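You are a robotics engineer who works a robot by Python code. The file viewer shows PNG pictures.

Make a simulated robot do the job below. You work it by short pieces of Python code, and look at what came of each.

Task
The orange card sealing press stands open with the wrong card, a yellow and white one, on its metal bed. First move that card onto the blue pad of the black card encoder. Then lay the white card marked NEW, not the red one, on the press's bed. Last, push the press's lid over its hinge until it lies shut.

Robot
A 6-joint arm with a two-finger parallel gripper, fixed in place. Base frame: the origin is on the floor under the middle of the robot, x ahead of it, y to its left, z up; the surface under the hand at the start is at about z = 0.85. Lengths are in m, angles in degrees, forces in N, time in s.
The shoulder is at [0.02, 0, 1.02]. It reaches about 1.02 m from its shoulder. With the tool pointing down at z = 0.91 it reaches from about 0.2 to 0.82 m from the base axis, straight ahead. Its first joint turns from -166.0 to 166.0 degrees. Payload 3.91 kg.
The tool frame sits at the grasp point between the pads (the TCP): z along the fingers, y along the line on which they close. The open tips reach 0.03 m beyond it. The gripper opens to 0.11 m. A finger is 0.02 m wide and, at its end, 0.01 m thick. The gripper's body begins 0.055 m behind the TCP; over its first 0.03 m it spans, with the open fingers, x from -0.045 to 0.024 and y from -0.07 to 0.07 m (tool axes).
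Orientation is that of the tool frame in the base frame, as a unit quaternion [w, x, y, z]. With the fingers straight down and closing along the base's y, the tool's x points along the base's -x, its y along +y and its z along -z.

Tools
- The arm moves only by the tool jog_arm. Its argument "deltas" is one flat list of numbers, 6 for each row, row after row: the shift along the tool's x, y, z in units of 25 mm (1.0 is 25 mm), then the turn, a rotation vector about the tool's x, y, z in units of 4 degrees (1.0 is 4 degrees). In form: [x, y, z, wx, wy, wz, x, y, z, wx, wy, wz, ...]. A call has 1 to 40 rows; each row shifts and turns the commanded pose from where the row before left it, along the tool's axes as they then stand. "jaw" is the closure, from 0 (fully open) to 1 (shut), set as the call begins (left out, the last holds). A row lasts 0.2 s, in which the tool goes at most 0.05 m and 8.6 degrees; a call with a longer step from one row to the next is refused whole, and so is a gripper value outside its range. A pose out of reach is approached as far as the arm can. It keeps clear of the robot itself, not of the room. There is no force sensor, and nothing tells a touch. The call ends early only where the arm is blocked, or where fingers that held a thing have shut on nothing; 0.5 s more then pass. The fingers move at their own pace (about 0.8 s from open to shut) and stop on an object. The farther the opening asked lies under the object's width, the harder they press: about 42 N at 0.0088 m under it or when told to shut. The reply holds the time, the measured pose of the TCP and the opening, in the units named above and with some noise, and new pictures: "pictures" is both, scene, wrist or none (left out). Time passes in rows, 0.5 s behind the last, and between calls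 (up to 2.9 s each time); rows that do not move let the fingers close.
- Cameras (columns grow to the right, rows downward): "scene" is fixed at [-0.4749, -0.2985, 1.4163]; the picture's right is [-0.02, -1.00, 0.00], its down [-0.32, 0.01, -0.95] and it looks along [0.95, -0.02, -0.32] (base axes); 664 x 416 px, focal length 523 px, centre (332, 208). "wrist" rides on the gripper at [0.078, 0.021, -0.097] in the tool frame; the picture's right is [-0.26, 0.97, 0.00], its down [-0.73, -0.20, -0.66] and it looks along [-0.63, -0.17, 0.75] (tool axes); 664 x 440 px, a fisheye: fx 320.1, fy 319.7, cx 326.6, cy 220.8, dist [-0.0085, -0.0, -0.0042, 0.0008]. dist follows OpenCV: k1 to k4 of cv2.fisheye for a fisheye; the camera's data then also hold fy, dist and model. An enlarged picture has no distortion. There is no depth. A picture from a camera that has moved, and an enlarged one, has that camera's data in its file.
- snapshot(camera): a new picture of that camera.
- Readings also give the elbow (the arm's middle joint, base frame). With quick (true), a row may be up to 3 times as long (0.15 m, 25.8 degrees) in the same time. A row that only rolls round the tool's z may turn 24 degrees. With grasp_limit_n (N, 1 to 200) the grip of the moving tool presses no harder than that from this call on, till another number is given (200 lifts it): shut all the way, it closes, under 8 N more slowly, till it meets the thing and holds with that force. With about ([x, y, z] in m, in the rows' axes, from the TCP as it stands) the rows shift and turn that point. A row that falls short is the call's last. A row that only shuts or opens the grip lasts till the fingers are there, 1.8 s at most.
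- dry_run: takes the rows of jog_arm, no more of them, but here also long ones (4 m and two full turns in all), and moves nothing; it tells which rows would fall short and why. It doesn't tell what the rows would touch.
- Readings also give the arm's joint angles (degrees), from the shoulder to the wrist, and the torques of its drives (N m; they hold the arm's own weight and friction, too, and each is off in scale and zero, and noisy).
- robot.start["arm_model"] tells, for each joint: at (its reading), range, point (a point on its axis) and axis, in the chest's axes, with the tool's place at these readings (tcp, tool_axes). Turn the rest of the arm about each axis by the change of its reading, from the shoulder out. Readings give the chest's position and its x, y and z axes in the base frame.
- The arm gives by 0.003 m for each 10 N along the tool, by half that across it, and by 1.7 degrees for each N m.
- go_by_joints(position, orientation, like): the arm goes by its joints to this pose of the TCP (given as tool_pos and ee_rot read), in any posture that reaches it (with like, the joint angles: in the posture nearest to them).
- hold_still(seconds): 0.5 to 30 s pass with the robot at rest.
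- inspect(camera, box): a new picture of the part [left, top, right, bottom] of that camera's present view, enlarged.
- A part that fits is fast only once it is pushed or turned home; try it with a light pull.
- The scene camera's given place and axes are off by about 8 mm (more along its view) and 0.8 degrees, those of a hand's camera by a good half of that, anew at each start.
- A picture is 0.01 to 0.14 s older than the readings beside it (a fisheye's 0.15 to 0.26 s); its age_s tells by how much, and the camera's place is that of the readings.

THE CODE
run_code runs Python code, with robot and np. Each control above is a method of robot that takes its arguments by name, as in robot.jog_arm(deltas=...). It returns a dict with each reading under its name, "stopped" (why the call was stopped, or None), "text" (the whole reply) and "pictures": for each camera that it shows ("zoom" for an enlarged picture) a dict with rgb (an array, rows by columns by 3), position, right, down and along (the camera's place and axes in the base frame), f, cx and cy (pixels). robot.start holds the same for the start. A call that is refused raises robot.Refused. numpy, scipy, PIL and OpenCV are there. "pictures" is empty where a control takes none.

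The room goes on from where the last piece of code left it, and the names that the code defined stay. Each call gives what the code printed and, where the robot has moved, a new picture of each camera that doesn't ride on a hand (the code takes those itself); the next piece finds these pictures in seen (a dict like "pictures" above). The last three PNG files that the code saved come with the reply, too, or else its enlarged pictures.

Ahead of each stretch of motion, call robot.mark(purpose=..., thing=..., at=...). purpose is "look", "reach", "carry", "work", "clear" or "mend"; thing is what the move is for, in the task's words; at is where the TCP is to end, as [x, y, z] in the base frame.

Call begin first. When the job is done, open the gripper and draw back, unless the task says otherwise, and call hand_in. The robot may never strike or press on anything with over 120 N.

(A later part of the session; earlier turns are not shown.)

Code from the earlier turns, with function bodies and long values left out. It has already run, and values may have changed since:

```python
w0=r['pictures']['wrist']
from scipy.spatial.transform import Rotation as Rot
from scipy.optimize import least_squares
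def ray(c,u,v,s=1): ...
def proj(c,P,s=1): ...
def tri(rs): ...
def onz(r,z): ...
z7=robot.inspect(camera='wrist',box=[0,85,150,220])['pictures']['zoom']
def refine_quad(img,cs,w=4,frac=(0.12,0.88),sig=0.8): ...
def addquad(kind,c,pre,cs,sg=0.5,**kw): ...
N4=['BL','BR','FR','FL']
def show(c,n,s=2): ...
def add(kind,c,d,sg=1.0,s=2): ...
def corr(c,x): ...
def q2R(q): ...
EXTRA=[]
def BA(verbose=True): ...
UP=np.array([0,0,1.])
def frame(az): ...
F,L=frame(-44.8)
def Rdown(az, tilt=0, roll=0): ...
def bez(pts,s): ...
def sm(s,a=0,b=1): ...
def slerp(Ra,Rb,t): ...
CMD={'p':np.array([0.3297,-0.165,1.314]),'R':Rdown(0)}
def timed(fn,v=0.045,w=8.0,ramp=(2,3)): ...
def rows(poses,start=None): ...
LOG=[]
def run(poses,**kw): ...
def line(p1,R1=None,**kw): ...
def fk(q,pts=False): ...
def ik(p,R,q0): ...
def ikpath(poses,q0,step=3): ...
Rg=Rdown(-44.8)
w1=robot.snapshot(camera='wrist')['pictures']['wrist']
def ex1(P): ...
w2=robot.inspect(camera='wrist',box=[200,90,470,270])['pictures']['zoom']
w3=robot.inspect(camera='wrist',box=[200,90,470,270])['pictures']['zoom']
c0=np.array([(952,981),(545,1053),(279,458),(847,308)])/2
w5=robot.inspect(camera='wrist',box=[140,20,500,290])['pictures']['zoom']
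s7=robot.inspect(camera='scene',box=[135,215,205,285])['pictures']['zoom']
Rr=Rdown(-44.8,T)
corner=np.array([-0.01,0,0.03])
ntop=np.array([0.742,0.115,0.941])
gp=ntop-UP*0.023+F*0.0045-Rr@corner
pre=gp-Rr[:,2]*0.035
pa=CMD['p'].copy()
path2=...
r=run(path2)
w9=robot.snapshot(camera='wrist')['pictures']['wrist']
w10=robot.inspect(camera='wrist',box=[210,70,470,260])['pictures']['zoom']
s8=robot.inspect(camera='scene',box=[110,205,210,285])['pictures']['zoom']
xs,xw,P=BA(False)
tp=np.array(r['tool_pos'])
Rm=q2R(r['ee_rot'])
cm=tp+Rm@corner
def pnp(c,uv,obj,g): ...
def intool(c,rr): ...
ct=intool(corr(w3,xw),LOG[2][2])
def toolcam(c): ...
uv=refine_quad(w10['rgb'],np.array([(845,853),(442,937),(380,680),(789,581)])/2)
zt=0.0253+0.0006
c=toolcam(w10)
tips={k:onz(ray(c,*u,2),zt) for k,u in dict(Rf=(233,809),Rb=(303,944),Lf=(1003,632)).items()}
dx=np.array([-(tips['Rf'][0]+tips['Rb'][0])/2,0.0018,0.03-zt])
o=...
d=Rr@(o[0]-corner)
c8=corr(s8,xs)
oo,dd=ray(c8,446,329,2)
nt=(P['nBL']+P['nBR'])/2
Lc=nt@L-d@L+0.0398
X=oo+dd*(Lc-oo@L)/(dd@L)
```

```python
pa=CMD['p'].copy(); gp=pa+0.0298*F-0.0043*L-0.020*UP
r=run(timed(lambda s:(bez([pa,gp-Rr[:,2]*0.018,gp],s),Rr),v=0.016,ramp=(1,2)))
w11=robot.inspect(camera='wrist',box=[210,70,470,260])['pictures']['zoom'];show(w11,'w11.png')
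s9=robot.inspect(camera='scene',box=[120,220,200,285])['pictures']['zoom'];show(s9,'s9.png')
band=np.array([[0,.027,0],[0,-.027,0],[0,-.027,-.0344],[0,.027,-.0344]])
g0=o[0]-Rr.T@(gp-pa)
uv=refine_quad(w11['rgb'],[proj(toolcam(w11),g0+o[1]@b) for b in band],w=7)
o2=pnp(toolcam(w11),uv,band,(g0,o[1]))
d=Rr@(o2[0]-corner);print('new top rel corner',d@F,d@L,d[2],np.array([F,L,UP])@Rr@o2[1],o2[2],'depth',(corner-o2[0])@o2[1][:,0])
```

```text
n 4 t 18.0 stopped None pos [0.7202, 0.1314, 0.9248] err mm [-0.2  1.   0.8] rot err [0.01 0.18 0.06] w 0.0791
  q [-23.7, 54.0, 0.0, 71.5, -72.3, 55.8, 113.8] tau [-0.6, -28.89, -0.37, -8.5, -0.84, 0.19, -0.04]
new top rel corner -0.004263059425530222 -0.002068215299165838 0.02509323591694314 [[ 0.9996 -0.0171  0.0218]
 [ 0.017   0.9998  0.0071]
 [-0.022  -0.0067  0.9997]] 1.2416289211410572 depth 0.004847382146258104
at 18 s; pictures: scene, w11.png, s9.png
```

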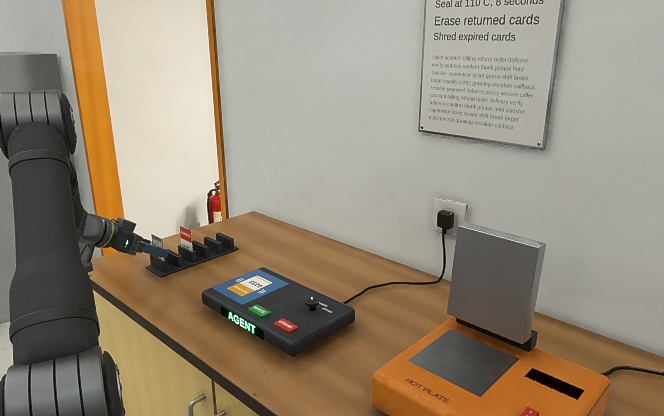

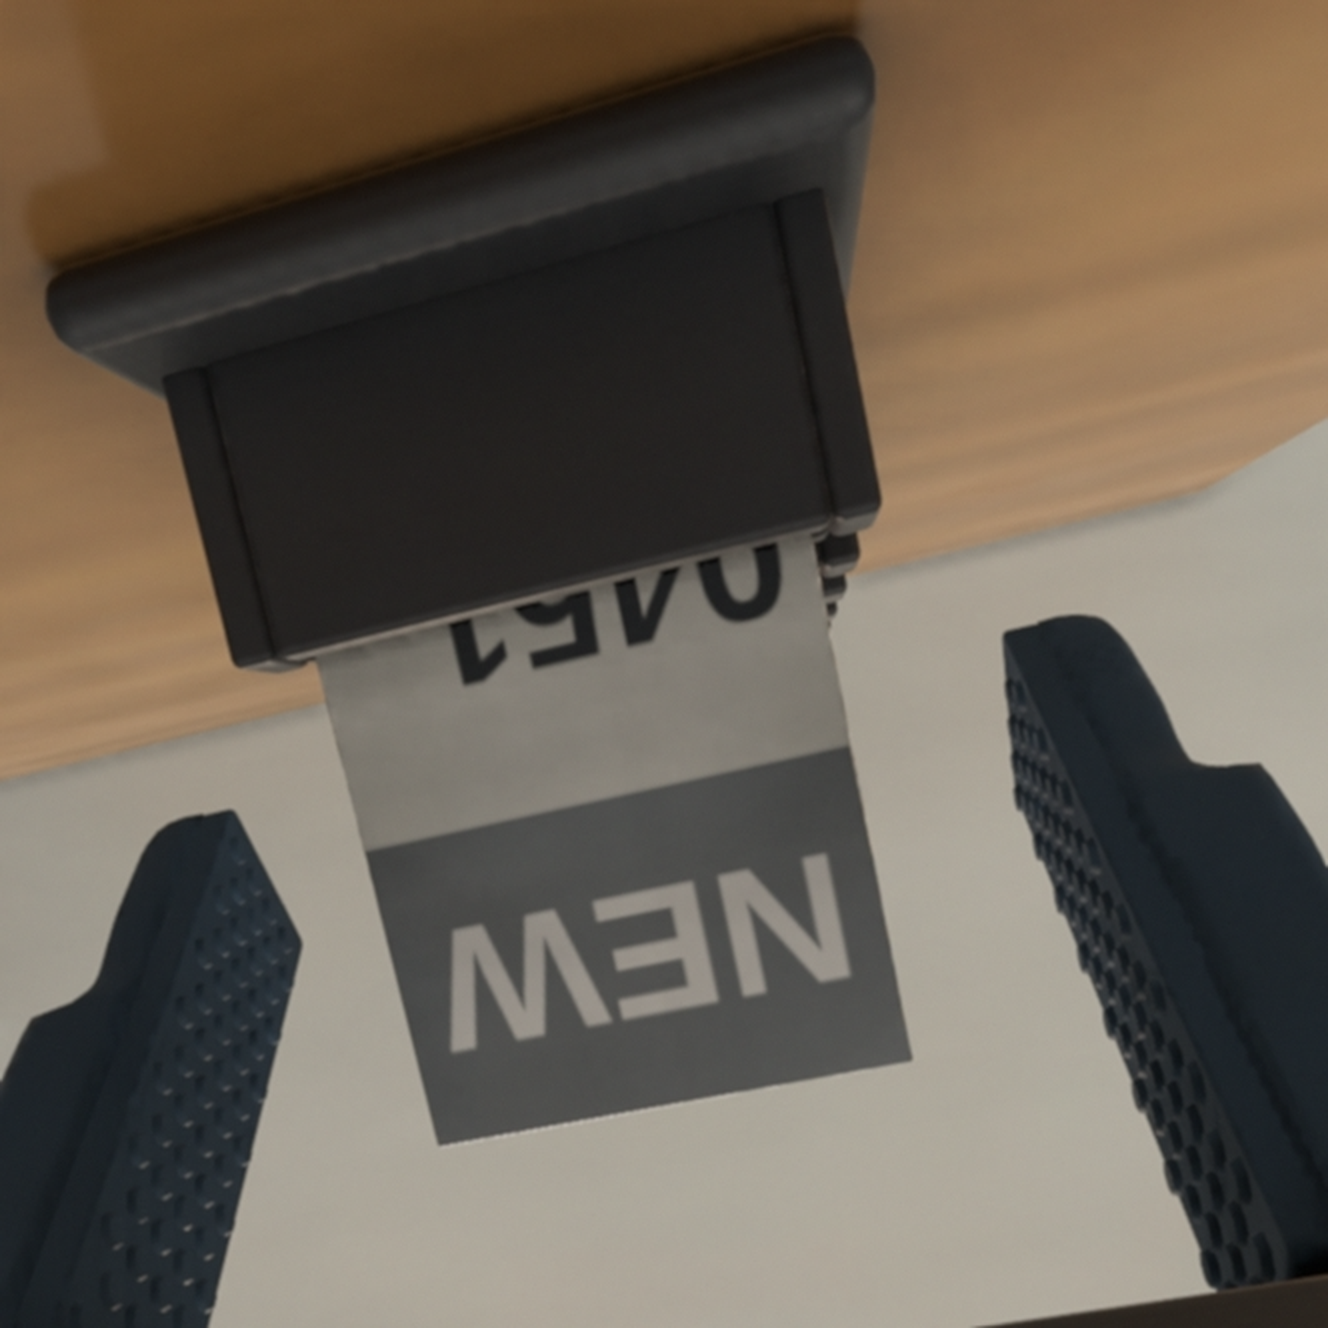

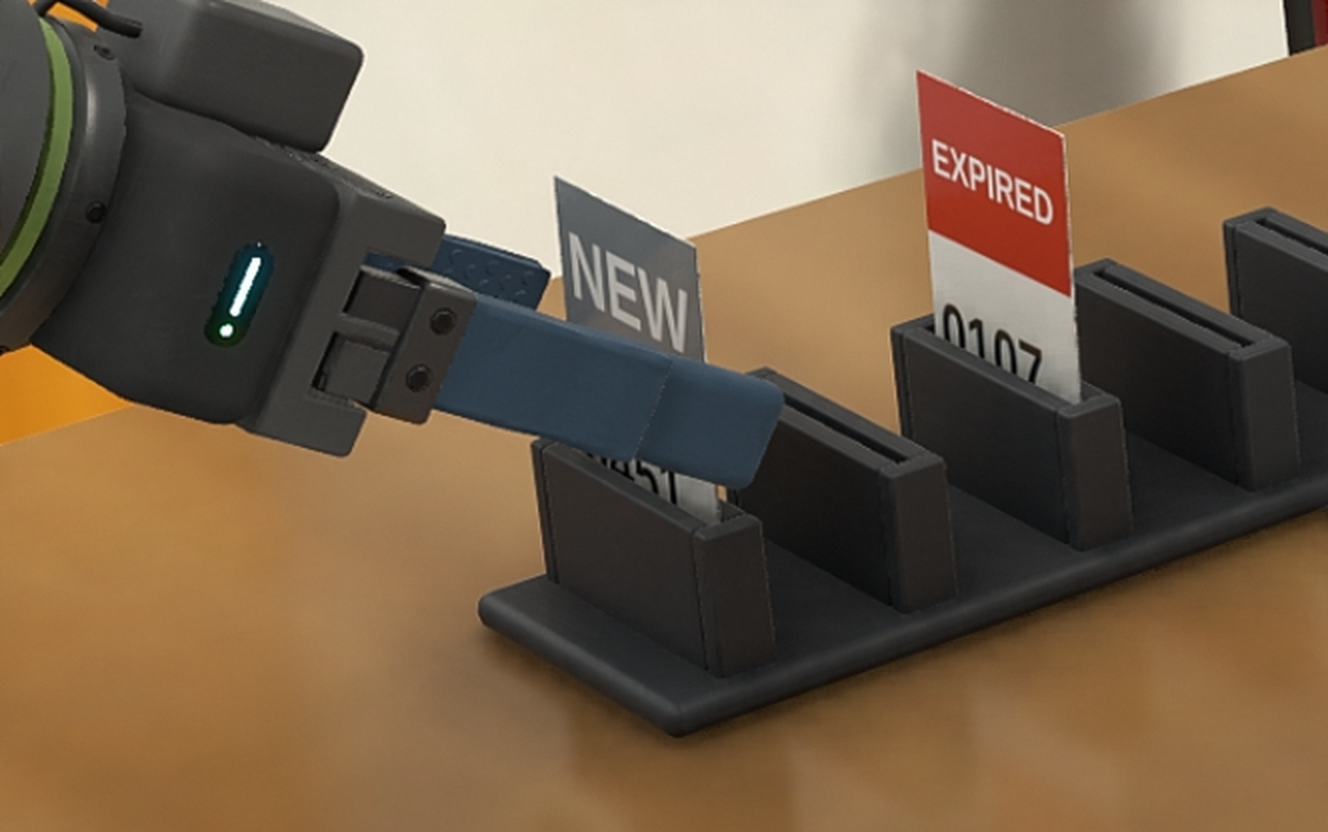

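```python
p=CMD['p']-0.0015*L
r=run([(p,Rr)]*5,jaw=1.0,grasp_limit_n=20)
w12=robot.inspect(camera='wrist',box=[210,70,470,260])['pictures']['zoom'];show(w12,'w12.png')
s10=robot.inspect(camera='scene',box=[120,220,200,285])['pictures']['zoom'];show(s10,'s10.png')
```

```text
n 5 t 20.0 stopped None pos [0.7177, 0.1295, 0.9249] err mm [-1.7  0.2  0.9] rot err [0.01 0.18 0.06] w 0.0532
  q [-23.6, 53.9, 0.0, 71.7, -72.3, 55.7, 113.8] tau [-0.74, -28.76, -0.23, -8.31, -0.78, 0.33, -0.02]
at 20 s; pictures: scene, w12.png, s10.png
```

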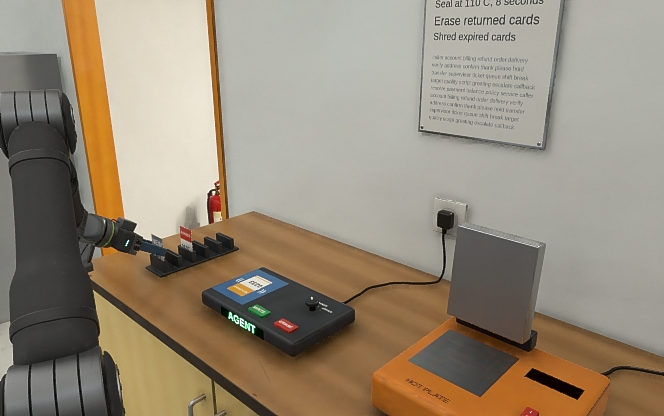

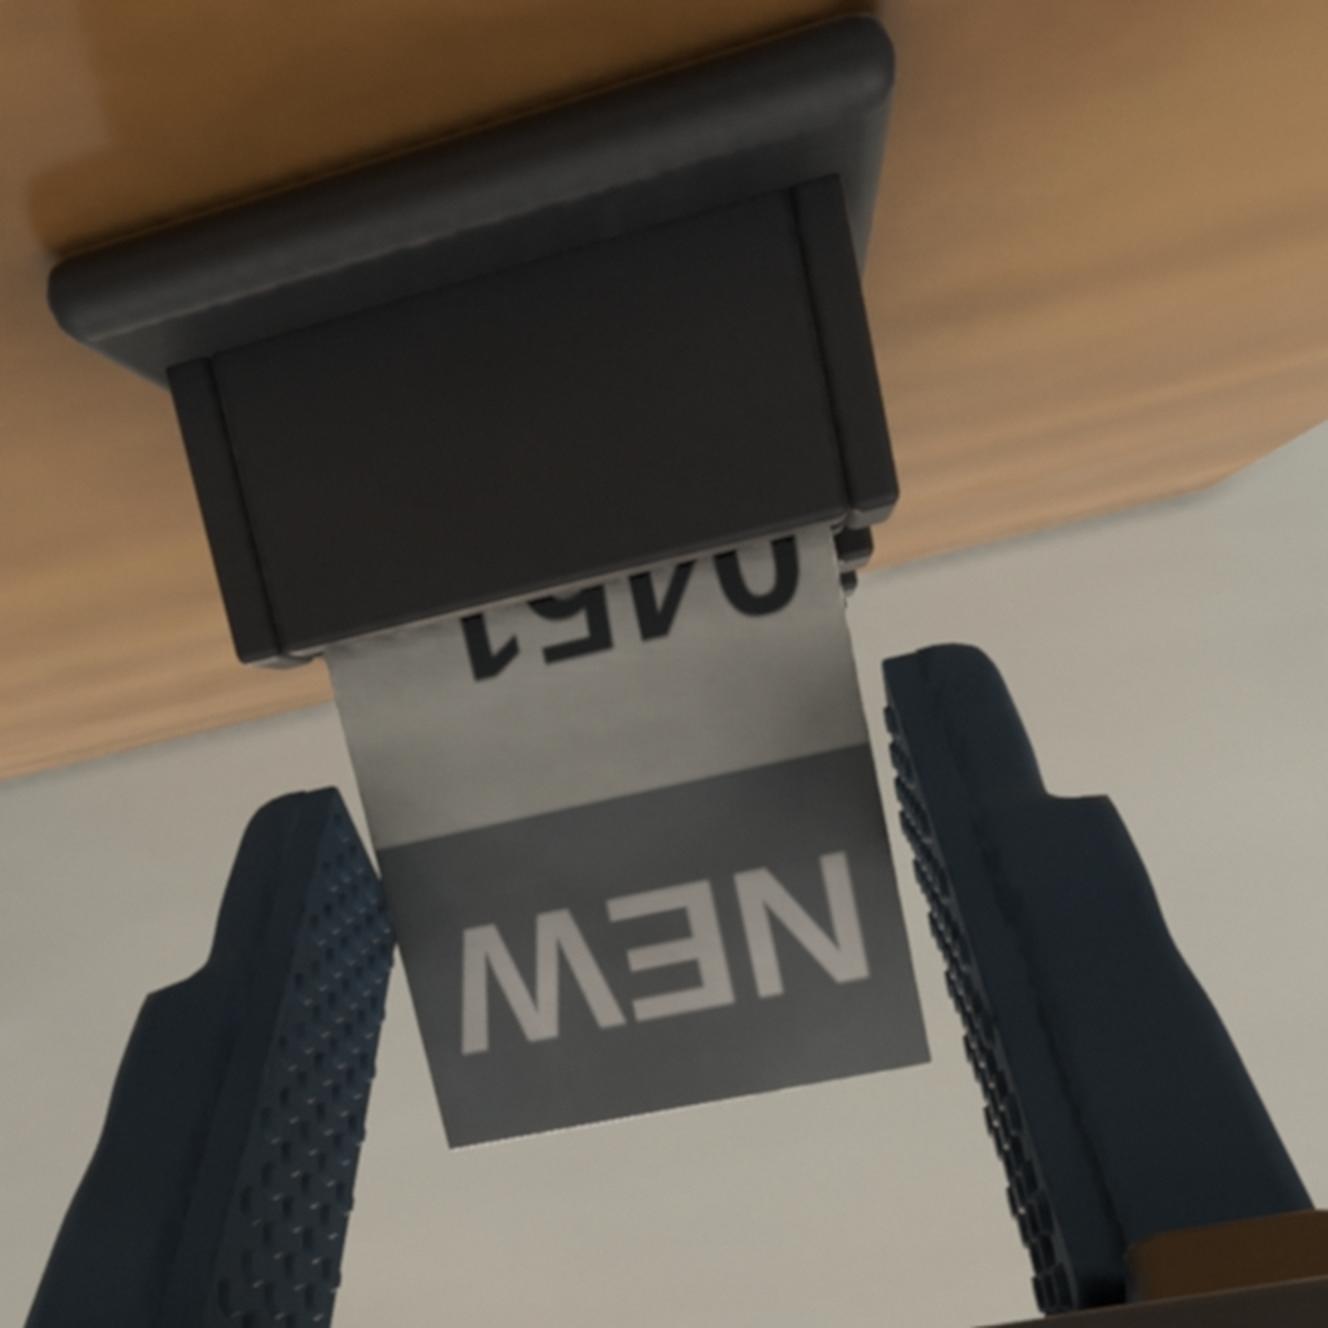

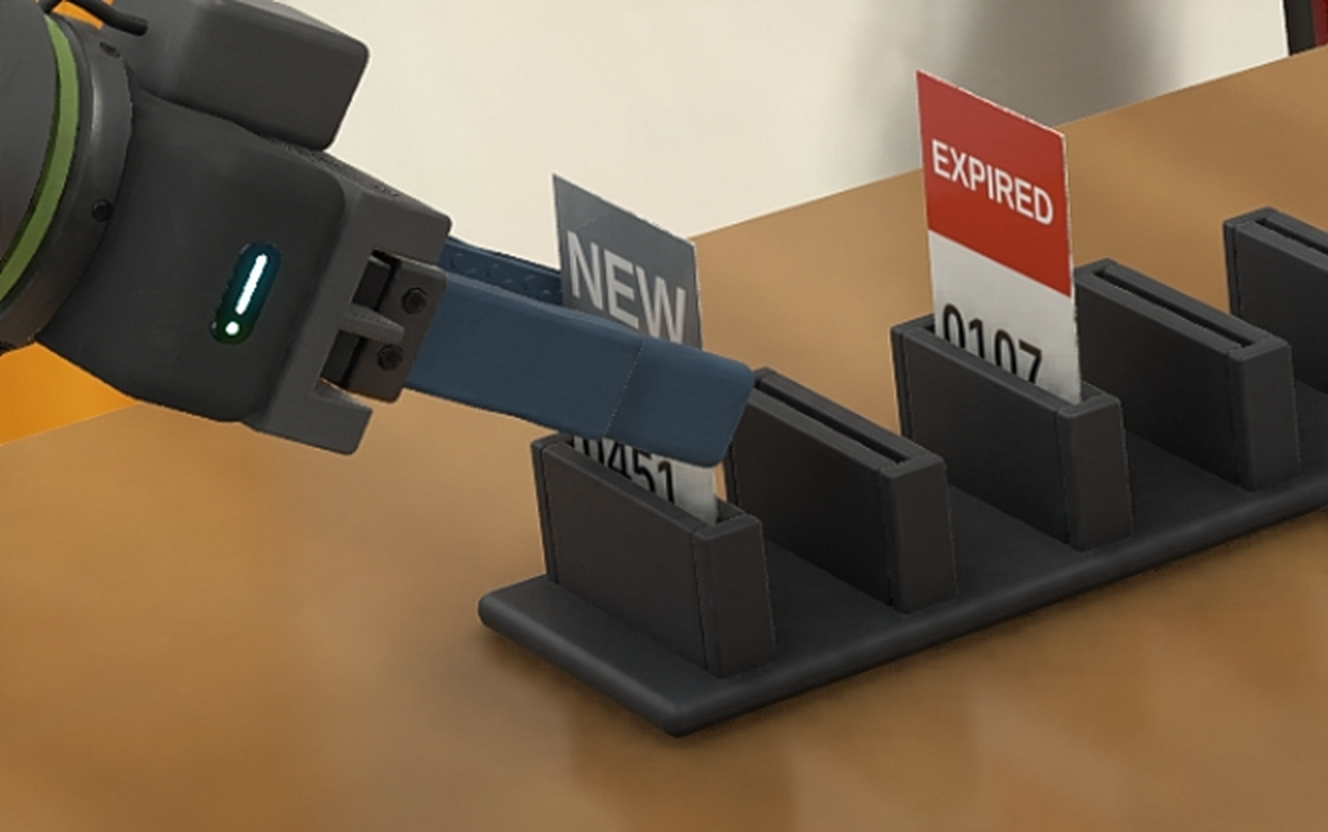

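```python
def cardpose(c,prev,w=7):
    uv=refine_quad(c['rgb'],[proj(toolcam(c),prev[0]+prev[1]@b) for b in band],w=w)
    o=pnp(toolcam(c),uv,band,prev[:2]); print('card top in tool',o[0],'angle',np.degrees(np.arccos(o[1][2,0])).round(2),'depth',((corner-o[0])@o[1][:,0]).round(4),'res',round(o[2],2),uv.round(1).tolist()); return o
o3=pnp(toolcam(w12),np.array([(931,1061),(450,1149),(377,851),(868,743)])/2,band,o2[:2]); o3=cardpose(w12,o3,3)
bed=np.array([0.2413,-0.5234,0.919])
Rb=Rdown(-44.8,31,180)
cen=o3[0]-o3[1][:,2]*0.043
pb=bed-Rb@cen; pb[2]=0.9195-(Rb@corner)[2]; print(pb)
robot.mark(purpose='carry',thing='white card marked NEW',at=pb.tolist())
r=run(line(CMD['p']+UP*0.042,v=0.016,ramp=(2,0)))
w13=robot.inspect(camera='wrist',box=[210,70,470,260])['pictures']['zoom'];show(w13,'w13.png',1)
s11=robot.inspect(camera='scene',box=[110,200,210,285])['pictures']['zoom'];show(s11,'s11.png',1)
o4=cardpose(w13,o3,3)
pa=CMD['p'].copy(); ph=pb+UP*0.015-0.003*F
for sg in (1,-1):
    path3=timed(lambda s:(bez([pa,pa+UP*0.07-0.01*F,pa+UP*0.10-0.3*L,ph+UP*0.10-0.07*F+0.15*L,ph+UP*0.06-0.04*F,ph],s),Rdown(-44.8,58+(31-58)*sm(s,0.05,0.75),sg*180*(0.5*sm(s,0.05,0.9)+0.5*np.clip((s-.05)/.85,0,1)))),v=0.045,w=8.3,ramp=(2,4))
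    print(sg,len(path3),robot.dry_run(deltas=rows(path3))['text']); q=ikpath(path3,r['joint angles'],3)
```

```text
card top in tool [-0.0283 -0.0005  0.0118] angle 30.51 depth 0.0064 res 0.21 [[465.9, 531.2], [224.6, 574.3], [187.1, 425.2], [435.2, 370.7]]
[ 0.2233 -0.5064  0.9504]
n 4 t 21.3 stopped None pos [0.721, 0.1273, 0.9682] err mm [ 1.6 -2.   2.2] rot err [0.01 0.18 0.06] w 0.0529
  q [-23.4, 50.4, 0.0, 71.0, -69.7, 56.9, 109.1] tau [-1.29, -28.03, -0.47, -8.89, -0.87, 0.34, 0.0]
card top in tool [-0.0283  0.0002  0.0117] angle 29.51 depth 0.0069 res 0.49 [[468.7, 530.9], [227.4, 574.0], [189.2, 425.1], [439.0, 370.1]]
1 27 every row is in reach
0 [0.7149 0.1272 0.9794] [-24.  49.   0.  72. -70.  57. 109.] 0.0
3 [0.6557 0.0692 1.0177] [-20.  37.   0.  86. -69.  53. 128.] 0.0
6 [ 0.5806 -0.0118  1.0363] [-12.  24.   0. 100. -65.  45. 146.] 0.0
9 [ 0.5053 -0.0961  1.0455] [ -1.  13.   0. 110. -58.  37. 156.] 0.0
12 [ 0.4323 -0.1807  1.0486] [ 15.   5.   0. 117. -41.  29. 152.] 0.0
15 [ 0.3631 -0.2642  1.0461] [ 35.   2.   0. 118. -13.  25. 135.] 0.0
18 [ 0.2994 -0.3459  1.0374] [ 53.   5.   0. 116.   9.  28. 123.] 0.0
21 [ 0.2448 -0.4251  1.0194] [ 67.  12.   0. 110.  23.  30. 124.] 0.0
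24 [ 0.2168 -0.489   0.9857] [ 74.  22.   0. 105.  30.  30. 128.] 0.0
26 [ 0.2211 -0.5043  0.9654] [ 74.  25.   0. 103.  32.  28. 126.] 0.0
-1 27 would fall short: row 21, 22, 23, 24, 25 (row 21: joint 6 at its end (1 is at the shoulder); short by 0.027 m and 7.0 degrees; another posture of the arm reaches the last pose)
0 [0.7149 0.1272 0.9794] [-24.  49.   0.  72. -70.  57. 109.] 0.0
3 [0.6557 0.0692 1.0177] [-20.  37.   0.  86. -69.  53.  87.] 0.0
6 [ 0.5806 -0.0118  1.0363] [-12.  24.   0. 100. -65.  45.  58.] 0.0
9 [ 0.5053 -0.0961  1.0455] [ -1.  13.   0. 110. -58.  37.  20.] 0.0
12 [ 0.4323 -0.1807  1.0486] [ 15.   5.   0. 117. -41.  29. -30.] 0.0
15 [ 0.3631 -0.2642  1.0461] [ 35.   2.   0. 118. -13.  25. -95.] 0.0
18 [ 0.2994 -0.3459  1.0374] [  53.    5.    0.  116.    9.   28. -154.] 0.0
21 [ 0.2448 -0.4251  1.0194] [  67.   12.    0.  110.   23.   30. -202.] 0.0
24 [ 0.2168 -0.489   0.9857] [  74.   22.    0.  105.   30.   30. -232.] 0.0
26 [ 0.2211 -0.5043  0.9654] [  74.   25.    0.  103.   32.   28. -234.] 0.0
at 21 s; pictures: scene, w13.png, s11.png
```

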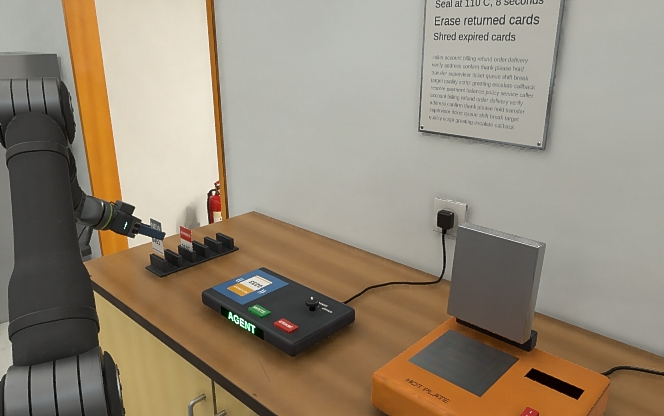

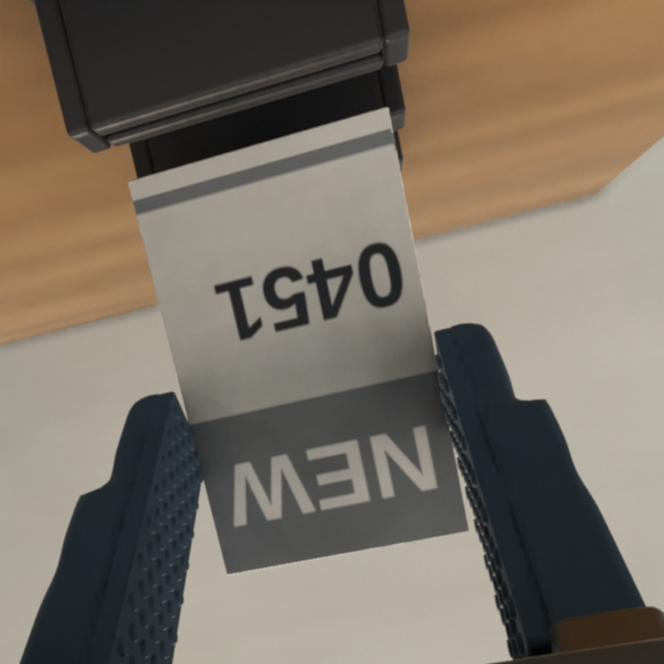

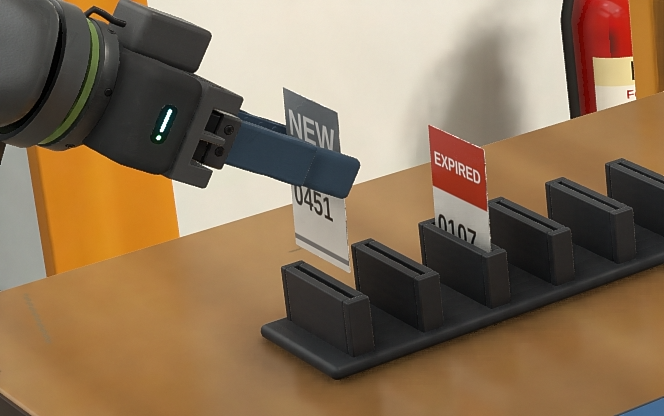

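```python
full=np.array([[0,.027,0],[0,-.027,0],[0,-.027,-.086],[0,.027,-.086]])
uvf=refine_quad(w13['rgb'],[(468,531),(227,574),(129,182),(388,107)],w=2.5)
of=pnp(toolcam(w13),uvf,full,o4[:2]); ang=np.degrees(np.arccos(of[1][2,0])); dep=(corner-of[0])@of[1][:,0]; print(uvf,of,ang,dep)
Tb=26.0
Rb=Rdown(-44.8,Tb,180); cen=of[0]-of[1][:,2]*0.043
pb=bed-Rb@cen-np.array([0.001,0,0]); pb[2]=0.9195-(Rb@corner)[2]
print('card corners at set-down',[((pb+Rb@(of[0]+of[1]@b)-bed)@np.array([F,L,UP]).T).round(4) for b in full])
ph=pb+UP*0.012-0.003*F
path3=timed(lambda s:(bez([pa,pa+UP*0.07-0.01*F,pa+UP*0.09-0.3*L,ph+UP*0.09-0.06*F+0.15*L,ph+UP*0.06-0.04*F,ph],s),Rdown(-44.8,58+(Tb-58)*sm(s,0.05,0.8),180*(0.5*sm(s,0.07,0.92)+0.5*np.clip((s-.07)/.85,0,1)))),v=0.045,w=8.3,ramp=(2,4))
B=np.array([F,L,UP]).T
tab=np.array([np.r_[(p+R@[.09,.024,-.11]-bed)@B,(p+R@(of[0]-of[1][:,2]*.086)-bed)@B] for p,R in path3]);print(tab)
t=robot.dry_run(deltas=rows(path3))['text'];print(t)
assert t.startswith('every') and tab[:,0].max()<0.02 and tab[:,3].max()<0.045 and tab[-8:,5].min()>0.008
r=run(path3)
w14=robot.inspect(camera='wrist',box=[210,70,470,260])['pictures']['zoom']
w15=robot.snapshot(camera='wrist')['pictures']['wrist'];show(w15,'w15.png')
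s12=robot.inspect(camera='scene',box=[400,300,530,400])['pictures']['zoom'];show(s12,'s12.png')
print(refine_quad(w14['rgb'],uvf,w=4))
```

```text
[[468.9016 530.8646]
 [227.3696 574.0699]
 [127.7695 181.5165]
 [388.5148 106.3616]] (array([-0.0289,  0.0001,  0.0122]), array([[-0.4934,  0.0029, -0.8698],
       [ 0.0006,  1.    ,  0.003 ],
       [ 0.8698,  0.0009, -0.4933]]), np.float64(0.283296108840176)) 29.561042380934104 0.006215863481491871
card corners at set-down [array([-0.0435, -0.0278,  0.0083]), array([-0.0437,  0.0262,  0.0083]), array([0.0421, 0.0264, 0.0029]), array([ 0.0423, -0.0276,  0.0029])]
[[-0.2634  0.8192  0.0423 -0.1004  0.7951 -0.0075]
 [-0.264   0.8032  0.0603 -0.1021  0.7767  0.0083]
 [-0.2616  0.7803  0.0806 -0.1031  0.7482  0.0216]
 [-0.2572  0.7542  0.0986 -0.1032  0.7171  0.0314]
 [-0.251   0.7262  0.1156 -0.1024  0.6848  0.0393]
 [-0.243   0.6966  0.132  -0.1007  0.6517  0.0463]
 [-0.2334  0.6656  0.1478 -0.0982  0.6181  0.0526]
 [-0.2223  0.6332  0.1629 -0.0949  0.5839  0.0583]
 [-0.2098  0.5995  0.1772 -0.0908  0.5494  0.0635]
 [-0.196   0.5644  0.1906 -0.086   0.5143  0.0681]
 [-0.1812  0.528   0.2028 -0.0805  0.4789  0.0722]
 [-0.1656  0.4902  0.2138 -0.0743  0.4431  0.0757]
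 [-0.1495  0.4512  0.2233 -0.0677  0.407   0.0786]
 [-0.1331  0.4111  0.2313 -0.0606  0.3705  0.0806]
 [-0.1167  0.37    0.2377 -0.0532  0.3338  0.0819]
 [-0.1006  0.328   0.2424 -0.0456  0.297   0.0823]
 [-0.0851  0.2853  0.2453 -0.0378  0.26    0.0818]
 [-0.0705  0.2422  0.2465 -0.03    0.2231  0.0804]
 [-0.057   0.1989  0.2459 -0.0221  0.1865  0.0779]
 [-0.045   0.1558  0.2435 -0.0143  0.1503  0.0743]
 [-0.0346  0.1132  0.2393 -0.0064  0.1148  0.0695]
 [-0.026   0.0718  0.233   0.0017  0.0804  0.0634]
 [-0.0189  0.0324  0.224   0.0103  0.0478  0.0551]
 [-0.013   0.0031  0.2138  0.018   0.0238  0.0458]
 [-0.007  -0.0165  0.2025  0.0255  0.0076  0.0353]
 [ 0.0018 -0.0238  0.1894  0.0344  0.0003  0.0222]
 [ 0.0067 -0.0247  0.1822  0.0392 -0.0006  0.0149]]
every row is in reach
n 27 t 27.1 stopped None pos [0.2232, -0.5052, 0.9622] err mm [ 0.8  0.4 -0.6] rot err [-0.09 -0.1   0.05] w 0.0529
  q [72.5, 26.5, 0.0, 100.1, 22.5, 32.1, 135.5] tau [-1.1, -19.19, -0.61, -8.5, 0.19, -0.54, -0.05]
[[469.6811 530.5006]
 [227.3028 574.2351]
 [127.5148 181.7566]
 [387.9773 106.7148]]
at 27 s; pictures: scene, w15.png, s12.png
```

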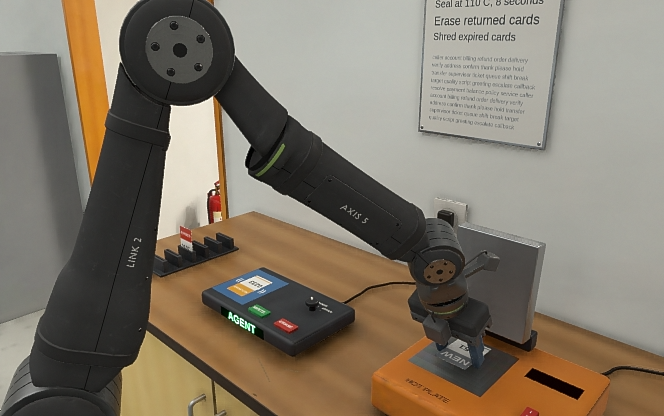

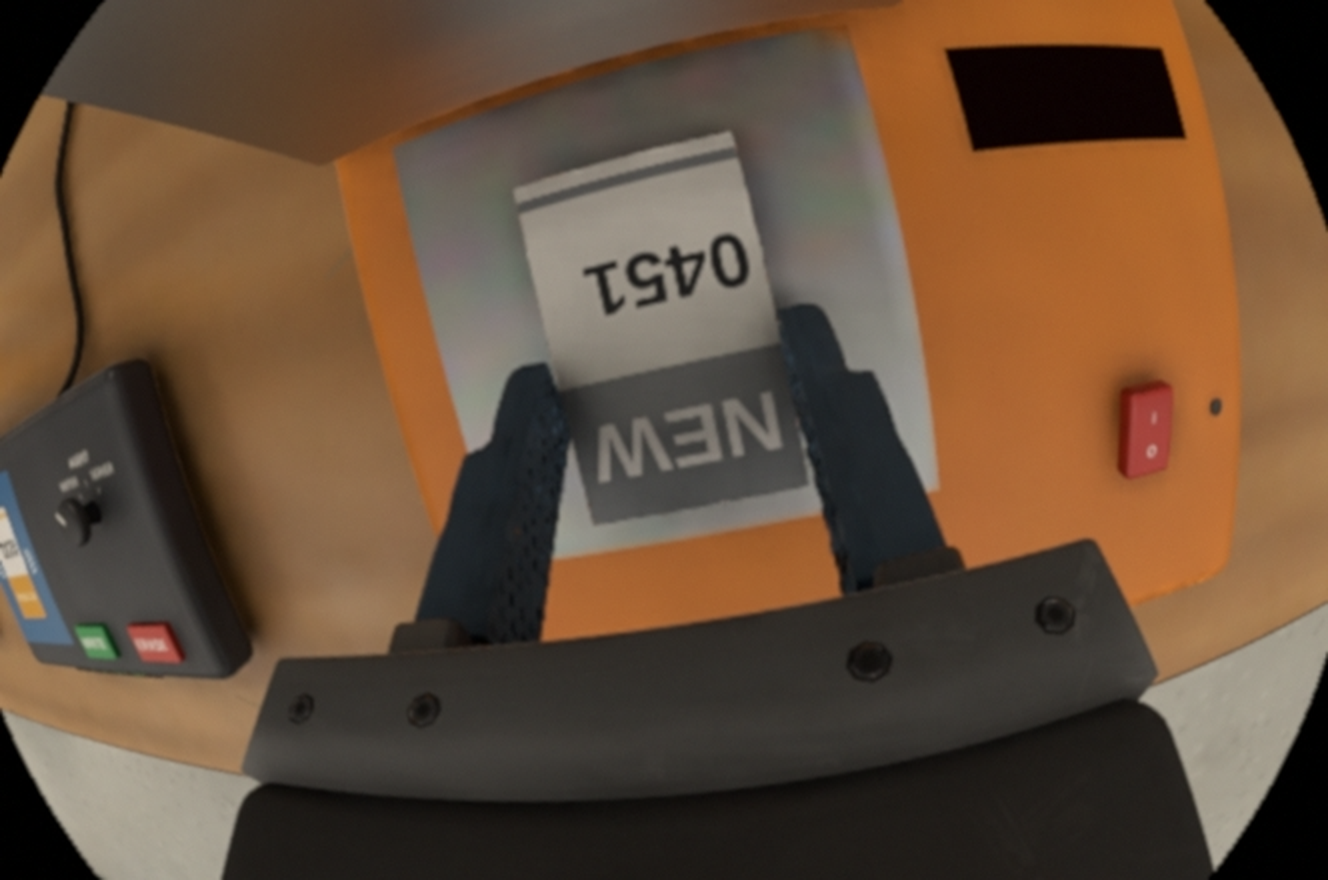

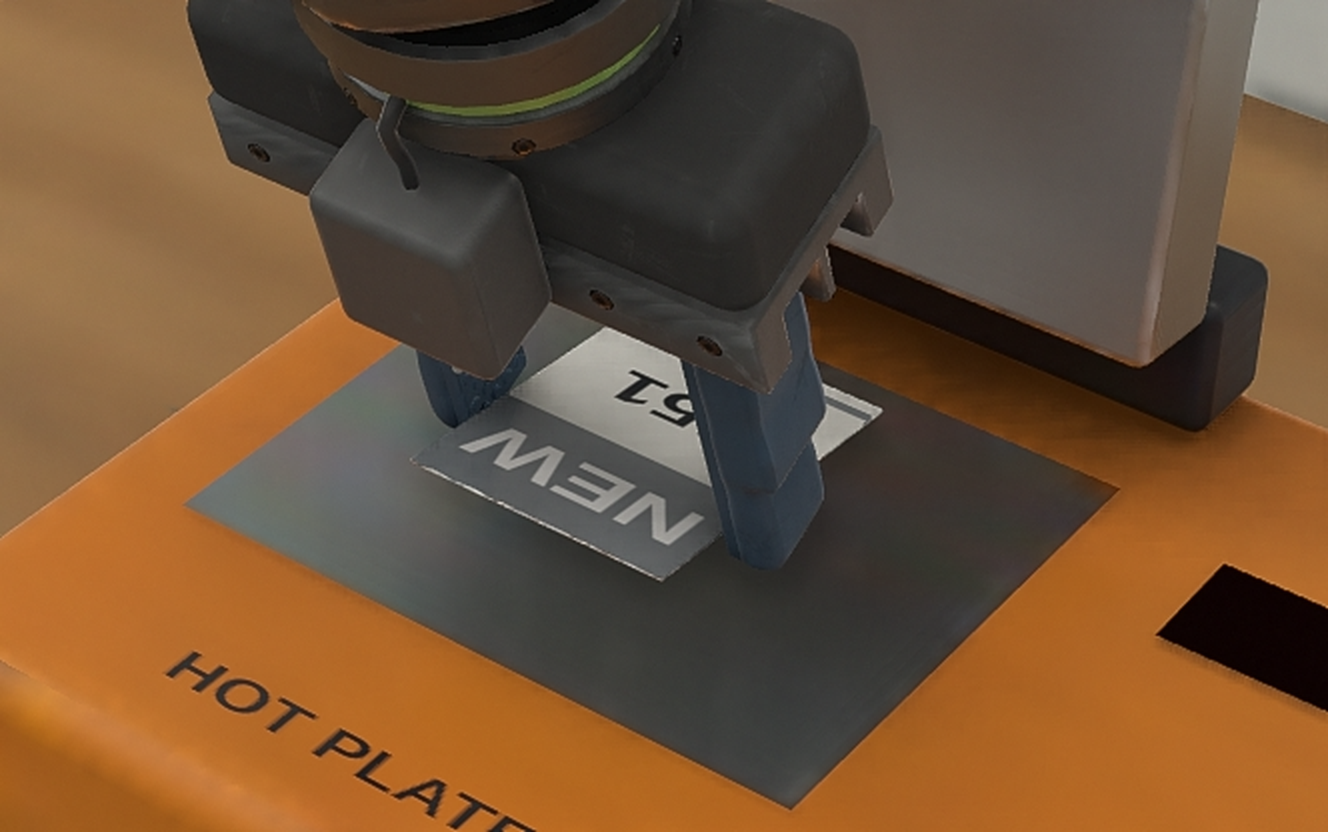

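```python
c=toolcam(w15)
def f(x): return np.concatenate([proj(c,Rb.T@(B@(x+np.array(o))))-np.array(u)/2 for o,u in [((.065,.065,0),(394,146)),((.065,-.065,0),(848,24)),((-.065,-.065,0),(938,490))]])
s=least_squares(f,(bed-CMD['p'])@B); print(s.x,(bed-CMD['p'])@B,s.fun)
print('corner',(Rb@corner)@B-s.x); print([((Rb@(of[0]+of[1]@b))@B-s.x).round(4) for b in full])
cs_=corr(s12,xs);cw=corr(w15,xw)
for a,b in [((411,461),(594,525)),((662,579),(808,485)),((883,410),(731,130)),((792,808),(938,490)),((1119,488),(848,24))]:
    X,e=tri([ray(cs_,*a,2),ray(cw,*b,2)]);print((X-bed)@B,np.array(e))
for n in ['lBFL','lBFR','lTFL','lTFR','lTBL','lTBR']+['b'+n for n in N4]: print(n,(P[n]-bed)@B)
```

```text
[ 0.0282 -0.0004 -0.0446] [ 0.026   0.0007 -0.0438] [-0.4009  0.1765 -0.3364  0.4385  0.7406 -0.4828]
corner [-0.024   0.0004  0.0133]
[array([-0.0487, -0.0268,  0.021 ]), array([-0.0489,  0.0272,  0.021 ]), array([0.0369, 0.0275, 0.0157]), array([ 0.0371, -0.0265,  0.0157])]
[-0.0484  0.0259  0.0239] [0.0012 0.0012]
[-0.0483 -0.0271  0.0234] [0.0013 0.0013]
[ 0.037  -0.0271  0.0169] [0.0013 0.0013]
[-0.0649 -0.0643  0.0032] [0.001 0.001]
[ 0.0637 -0.065   0.0033] [0.0009 0.0009]
lBFL [0.0578 0.0687 0.036 ]
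lBFR [ 0.0578 -0.0692  0.0357]
lTFL [0.0729 0.0691 0.1977]
lTFR [ 0.0714 -0.0689  0.1981]
lTBL [0.0984 0.0683 0.1967]
lTBR [ 0.0981 -0.0696  0.1963]
bBL [0.0658 0.0647 0.0026]
bBR [ 0.0657 -0.0654  0.0026]
bFR [-0.0646 -0.0649  0.0025]
bFL [-0.0643  0.0648  0.0026]
at 27 s; pictures: none, as the robot has not moved
```

```python
Rb2=Rdown(-44.8,24.5,180)
cn=CMD['p']+Rb@corner+0.005*F-UP*0.0127
r=run(line(cn-Rb2@corner,Rb2,v=0.007,ramp=(0,2)))
robot.mark(purpose='clear',thing='white card marked NEW',at=CMD['p'].tolist())
r=run([(CMD['p'].copy(),Rb2)],jaw=0.33)
w16=robot.snapshot(camera='wrist')['pictures']['wrist'];show(w16,'w16.png')
s13=robot.inspect(camera='scene',box=[400,300,530,400])['pictures']['zoom'];show(s13,'s13.png')
c=corr(z7,xw)
for z in np.arange(1.05,1.12,0.01):
    print(z,[((onz(ray(c,*u,2),z)-bed)@B).round(3) for u in [(528,1207),(555,1229),(655,1260),(672,1257)]])
```

```text
n 3 t 28.0 stopped None pos [0.2278, -0.51, 0.9508] err mm [ 1.3 -0.3  0.6] rot err [-0.02  0.35  0.08] w 0.0529
  q [72.0, 28.3, 0.0, 99.1, 21.2, 32.0, 136.9] tau [-1.2, -18.63, -0.49, -7.41, 0.13, -0.58, -0.07]
n 1 t 28.8 stopped None pos [0.2281, -0.5099, 0.9508] err mm [ 1.6 -0.2  0.6] rot err [0.   0.1  0.09] w 0.074
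  q [72.0, 28.3, 0.0, 99.1, 21.0, 32.1, 137.1] tau [-0.2, -17.81, -0.35, -7.48, 0.05, -0.38, -0.01]
1.05 [array([ 0.181, -0.086,  0.131]), array([ 0.193, -0.074,  0.131]), array([ 0.19 , -0.018,  0.131]), array([ 0.181, -0.007,  0.131])]
1.06 [array([ 0.169, -0.076,  0.141]), array([ 0.181, -0.064,  0.141]), array([ 0.178, -0.01 ,  0.141]), array([0.169, 0.   , 0.141])]
1.07 [array([ 0.156, -0.066,  0.151]), array([ 0.168, -0.055,  0.151]), array([ 0.165, -0.002,  0.151]), array([0.157, 0.008, 0.151])]
1.08 [array([ 0.144, -0.056,  0.161]), array([ 0.156, -0.045,  0.161]), array([0.153, 0.006, 0.161]), array([0.144, 0.016, 0.161])]
1.09 [array([ 0.132, -0.046,  0.171]), array([ 0.143, -0.036,  0.171]), array([0.14 , 0.014, 0.171]), array([0.132, 0.024, 0.171])]
1.1 [array([ 0.12 , -0.036,  0.181]), array([ 0.13 , -0.026,  0.181]), array([0.128, 0.022, 0.181]), array([0.12 , 0.031, 0.181])]
1.11 [array([ 0.107, -0.026,  0.191]), array([ 0.118, -0.016,  0.191]), array([0.115, 0.03 , 0.191]), array([0.108, 0.039, 0.191])]
1.12 [array([ 0.095, -0.016,  0.201]), array([ 0.105, -0.007,  0.201]), array([0.103, 0.038, 0.201]), array([0.095, 0.047, 0.201])]
at 29 s; pictures: scene, w16.png, s13.png
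```

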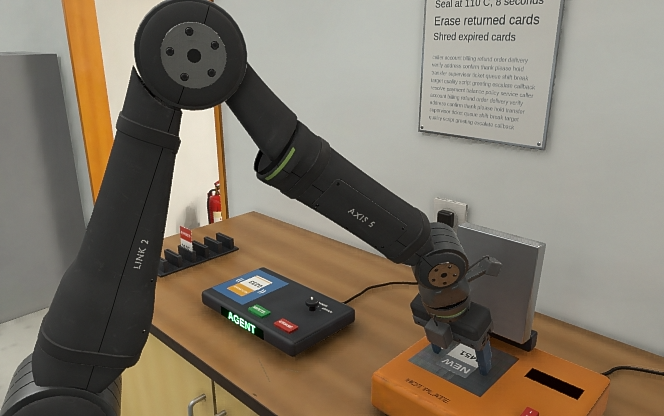

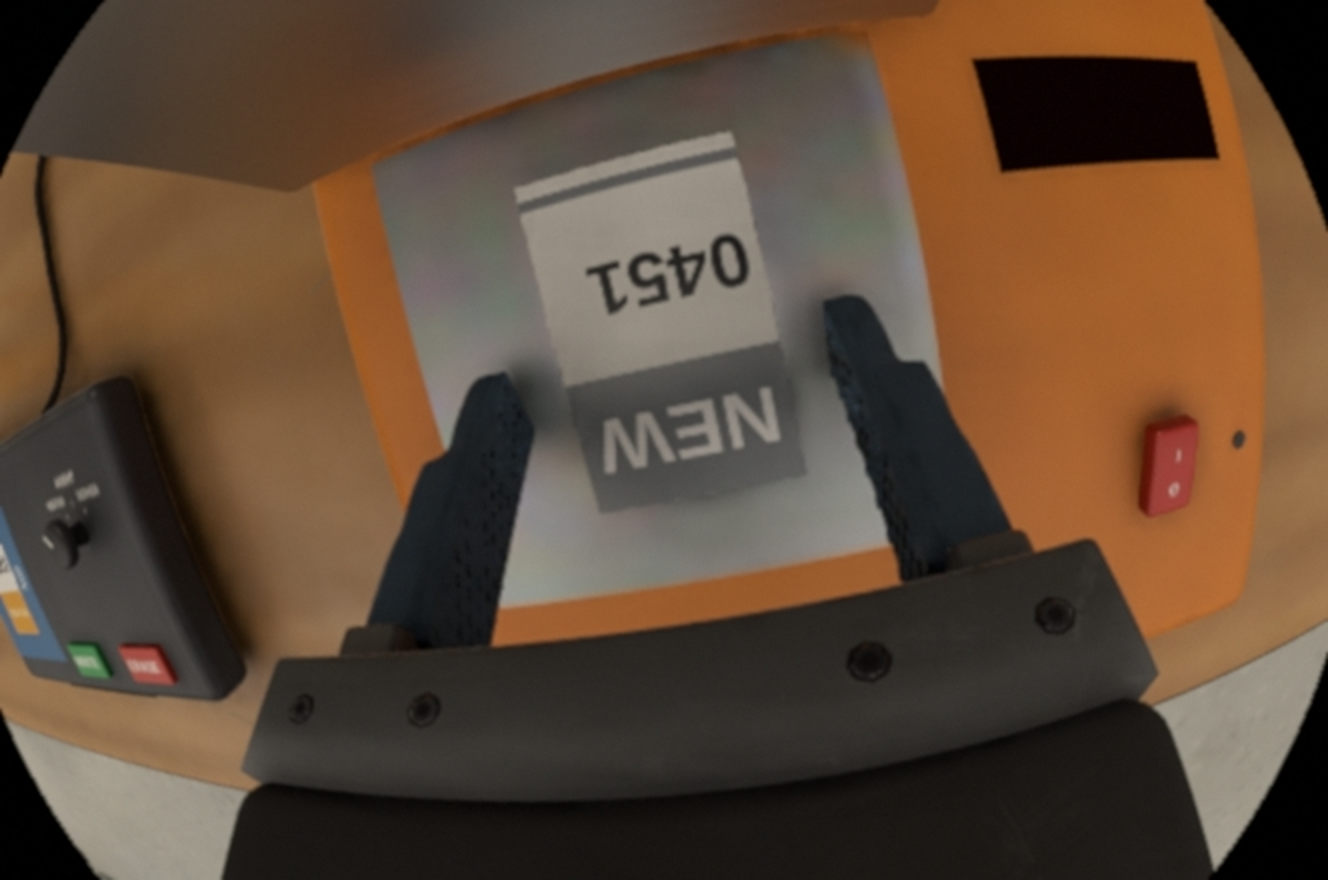

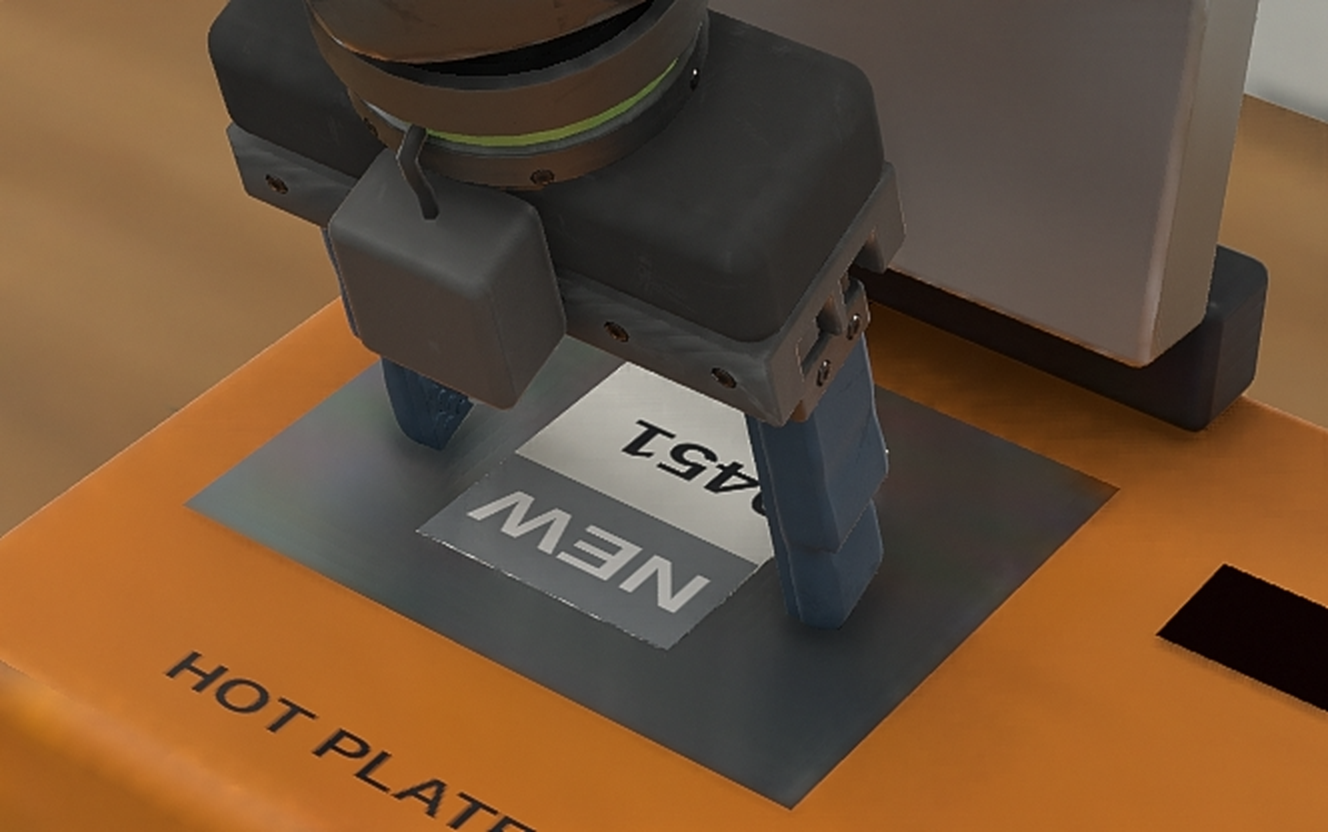

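```python
tipo=np.array([0,0,.03])
def bp(f,z,l=0): return bed+B@np.array([f,l,z])
t0=CMD['p']+Rb2@tipo; print((t0-bed)@B)
def fn(s):
    R=Rdown(-44.8,24.5*(1-sm(s,0.2,0.95)),180)
    return bez([t0,bp(-.025,.12),bp(-.02,.30),bp(.095,.262),bp(.120,.213)],s)-R@tipo,R
path4=timed(fn,v=0.04,w=7,ramp=(2,2))
# clearance of hand points to the lid
H=np.array([0.084,0.030])
def lidd(X,a=95):
    q=(X-bed)@B; d=np.array([q[0],q[2]])-H; a=np.radians(a); u=np.array([-np.cos(a),np.sin(a)]); n=np.array([np.sin(a),np.cos(a)])
    x,y=d@u,d@n; return np.hypot(max(-x,x-.166,0),max(-.026-y,y,0))
hp=[[.01,0,z] for z in np.linspace(-.055,.03,6)]+[[-.01,0,.03],[.024,0,-.055],[-.045,0,-.055],[.1,0,-.09],[.11,0,-.11],[.1,0,-.135],[.075,0,-.085]]
cl=[min(lidd(p+R@h) for h in hp) for p,R in path4];print(np.round(cl,3))
t=robot.dry_run(deltas=rows(path4))['text'];print(t);ikpath(path4,r['joint angles'])
assert t.startswith('every') and min(cl)>0.018
robot.mark(purpose='reach',thing="press's lid",at=(bp(.115,.165)+UP*.03).tolist())
r=run(path4,jaw=0.135)
w17=robot.snapshot(camera='wrist')['pictures']['wrist'];show(w17,'w17.png')
s14=robot.inspect(camera='scene',box=[370,170,610,410])['pictures']['zoom'];show(s14,'s14.png')
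```

```text
[-0.0078 -0.0007  0.0039]
[0.038 0.043 0.058 0.07  0.068 0.059 0.052 0.051 0.043 0.029 0.021]
every row is in reach
0 [ 0.2253 -0.5083  0.9634] [ 72.  27.   0.  99.  20.  34. 138.] 0.0
3 [ 0.2233 -0.5059  1.0696] [ 72.  19.   0.  92.  15.  48. 145.] 0.0
6 [ 0.2537 -0.5358  1.1787] [ 68.  23.   0.  68.   6.  76. 156.] 0.0
9 [ 0.3212 -0.6027  1.173 ] [ 63.  45.   0.  35.   0. 100. 161.] 0.0
10 [ 0.3264 -0.608   1.162 ] [ 63.  46.   0.  35.   0.  99. 162.] 0.0
n 11 t 31.6 stopped None pos [0.3276, -0.6096, 1.162] err mm [ 1.2 -1.6 -0. ] rot err [ 0.21 -0.09  0.12] w 0.0951
  q [63.3, 46.2, 0.0, 34.7, 0.2, 99.2, 161.6] tau [-1.02, -28.9, -0.23, -10.26, 0.13, -0.16, -0.05]
at 32 s; pictures: scene, w17.png, s14.png
```

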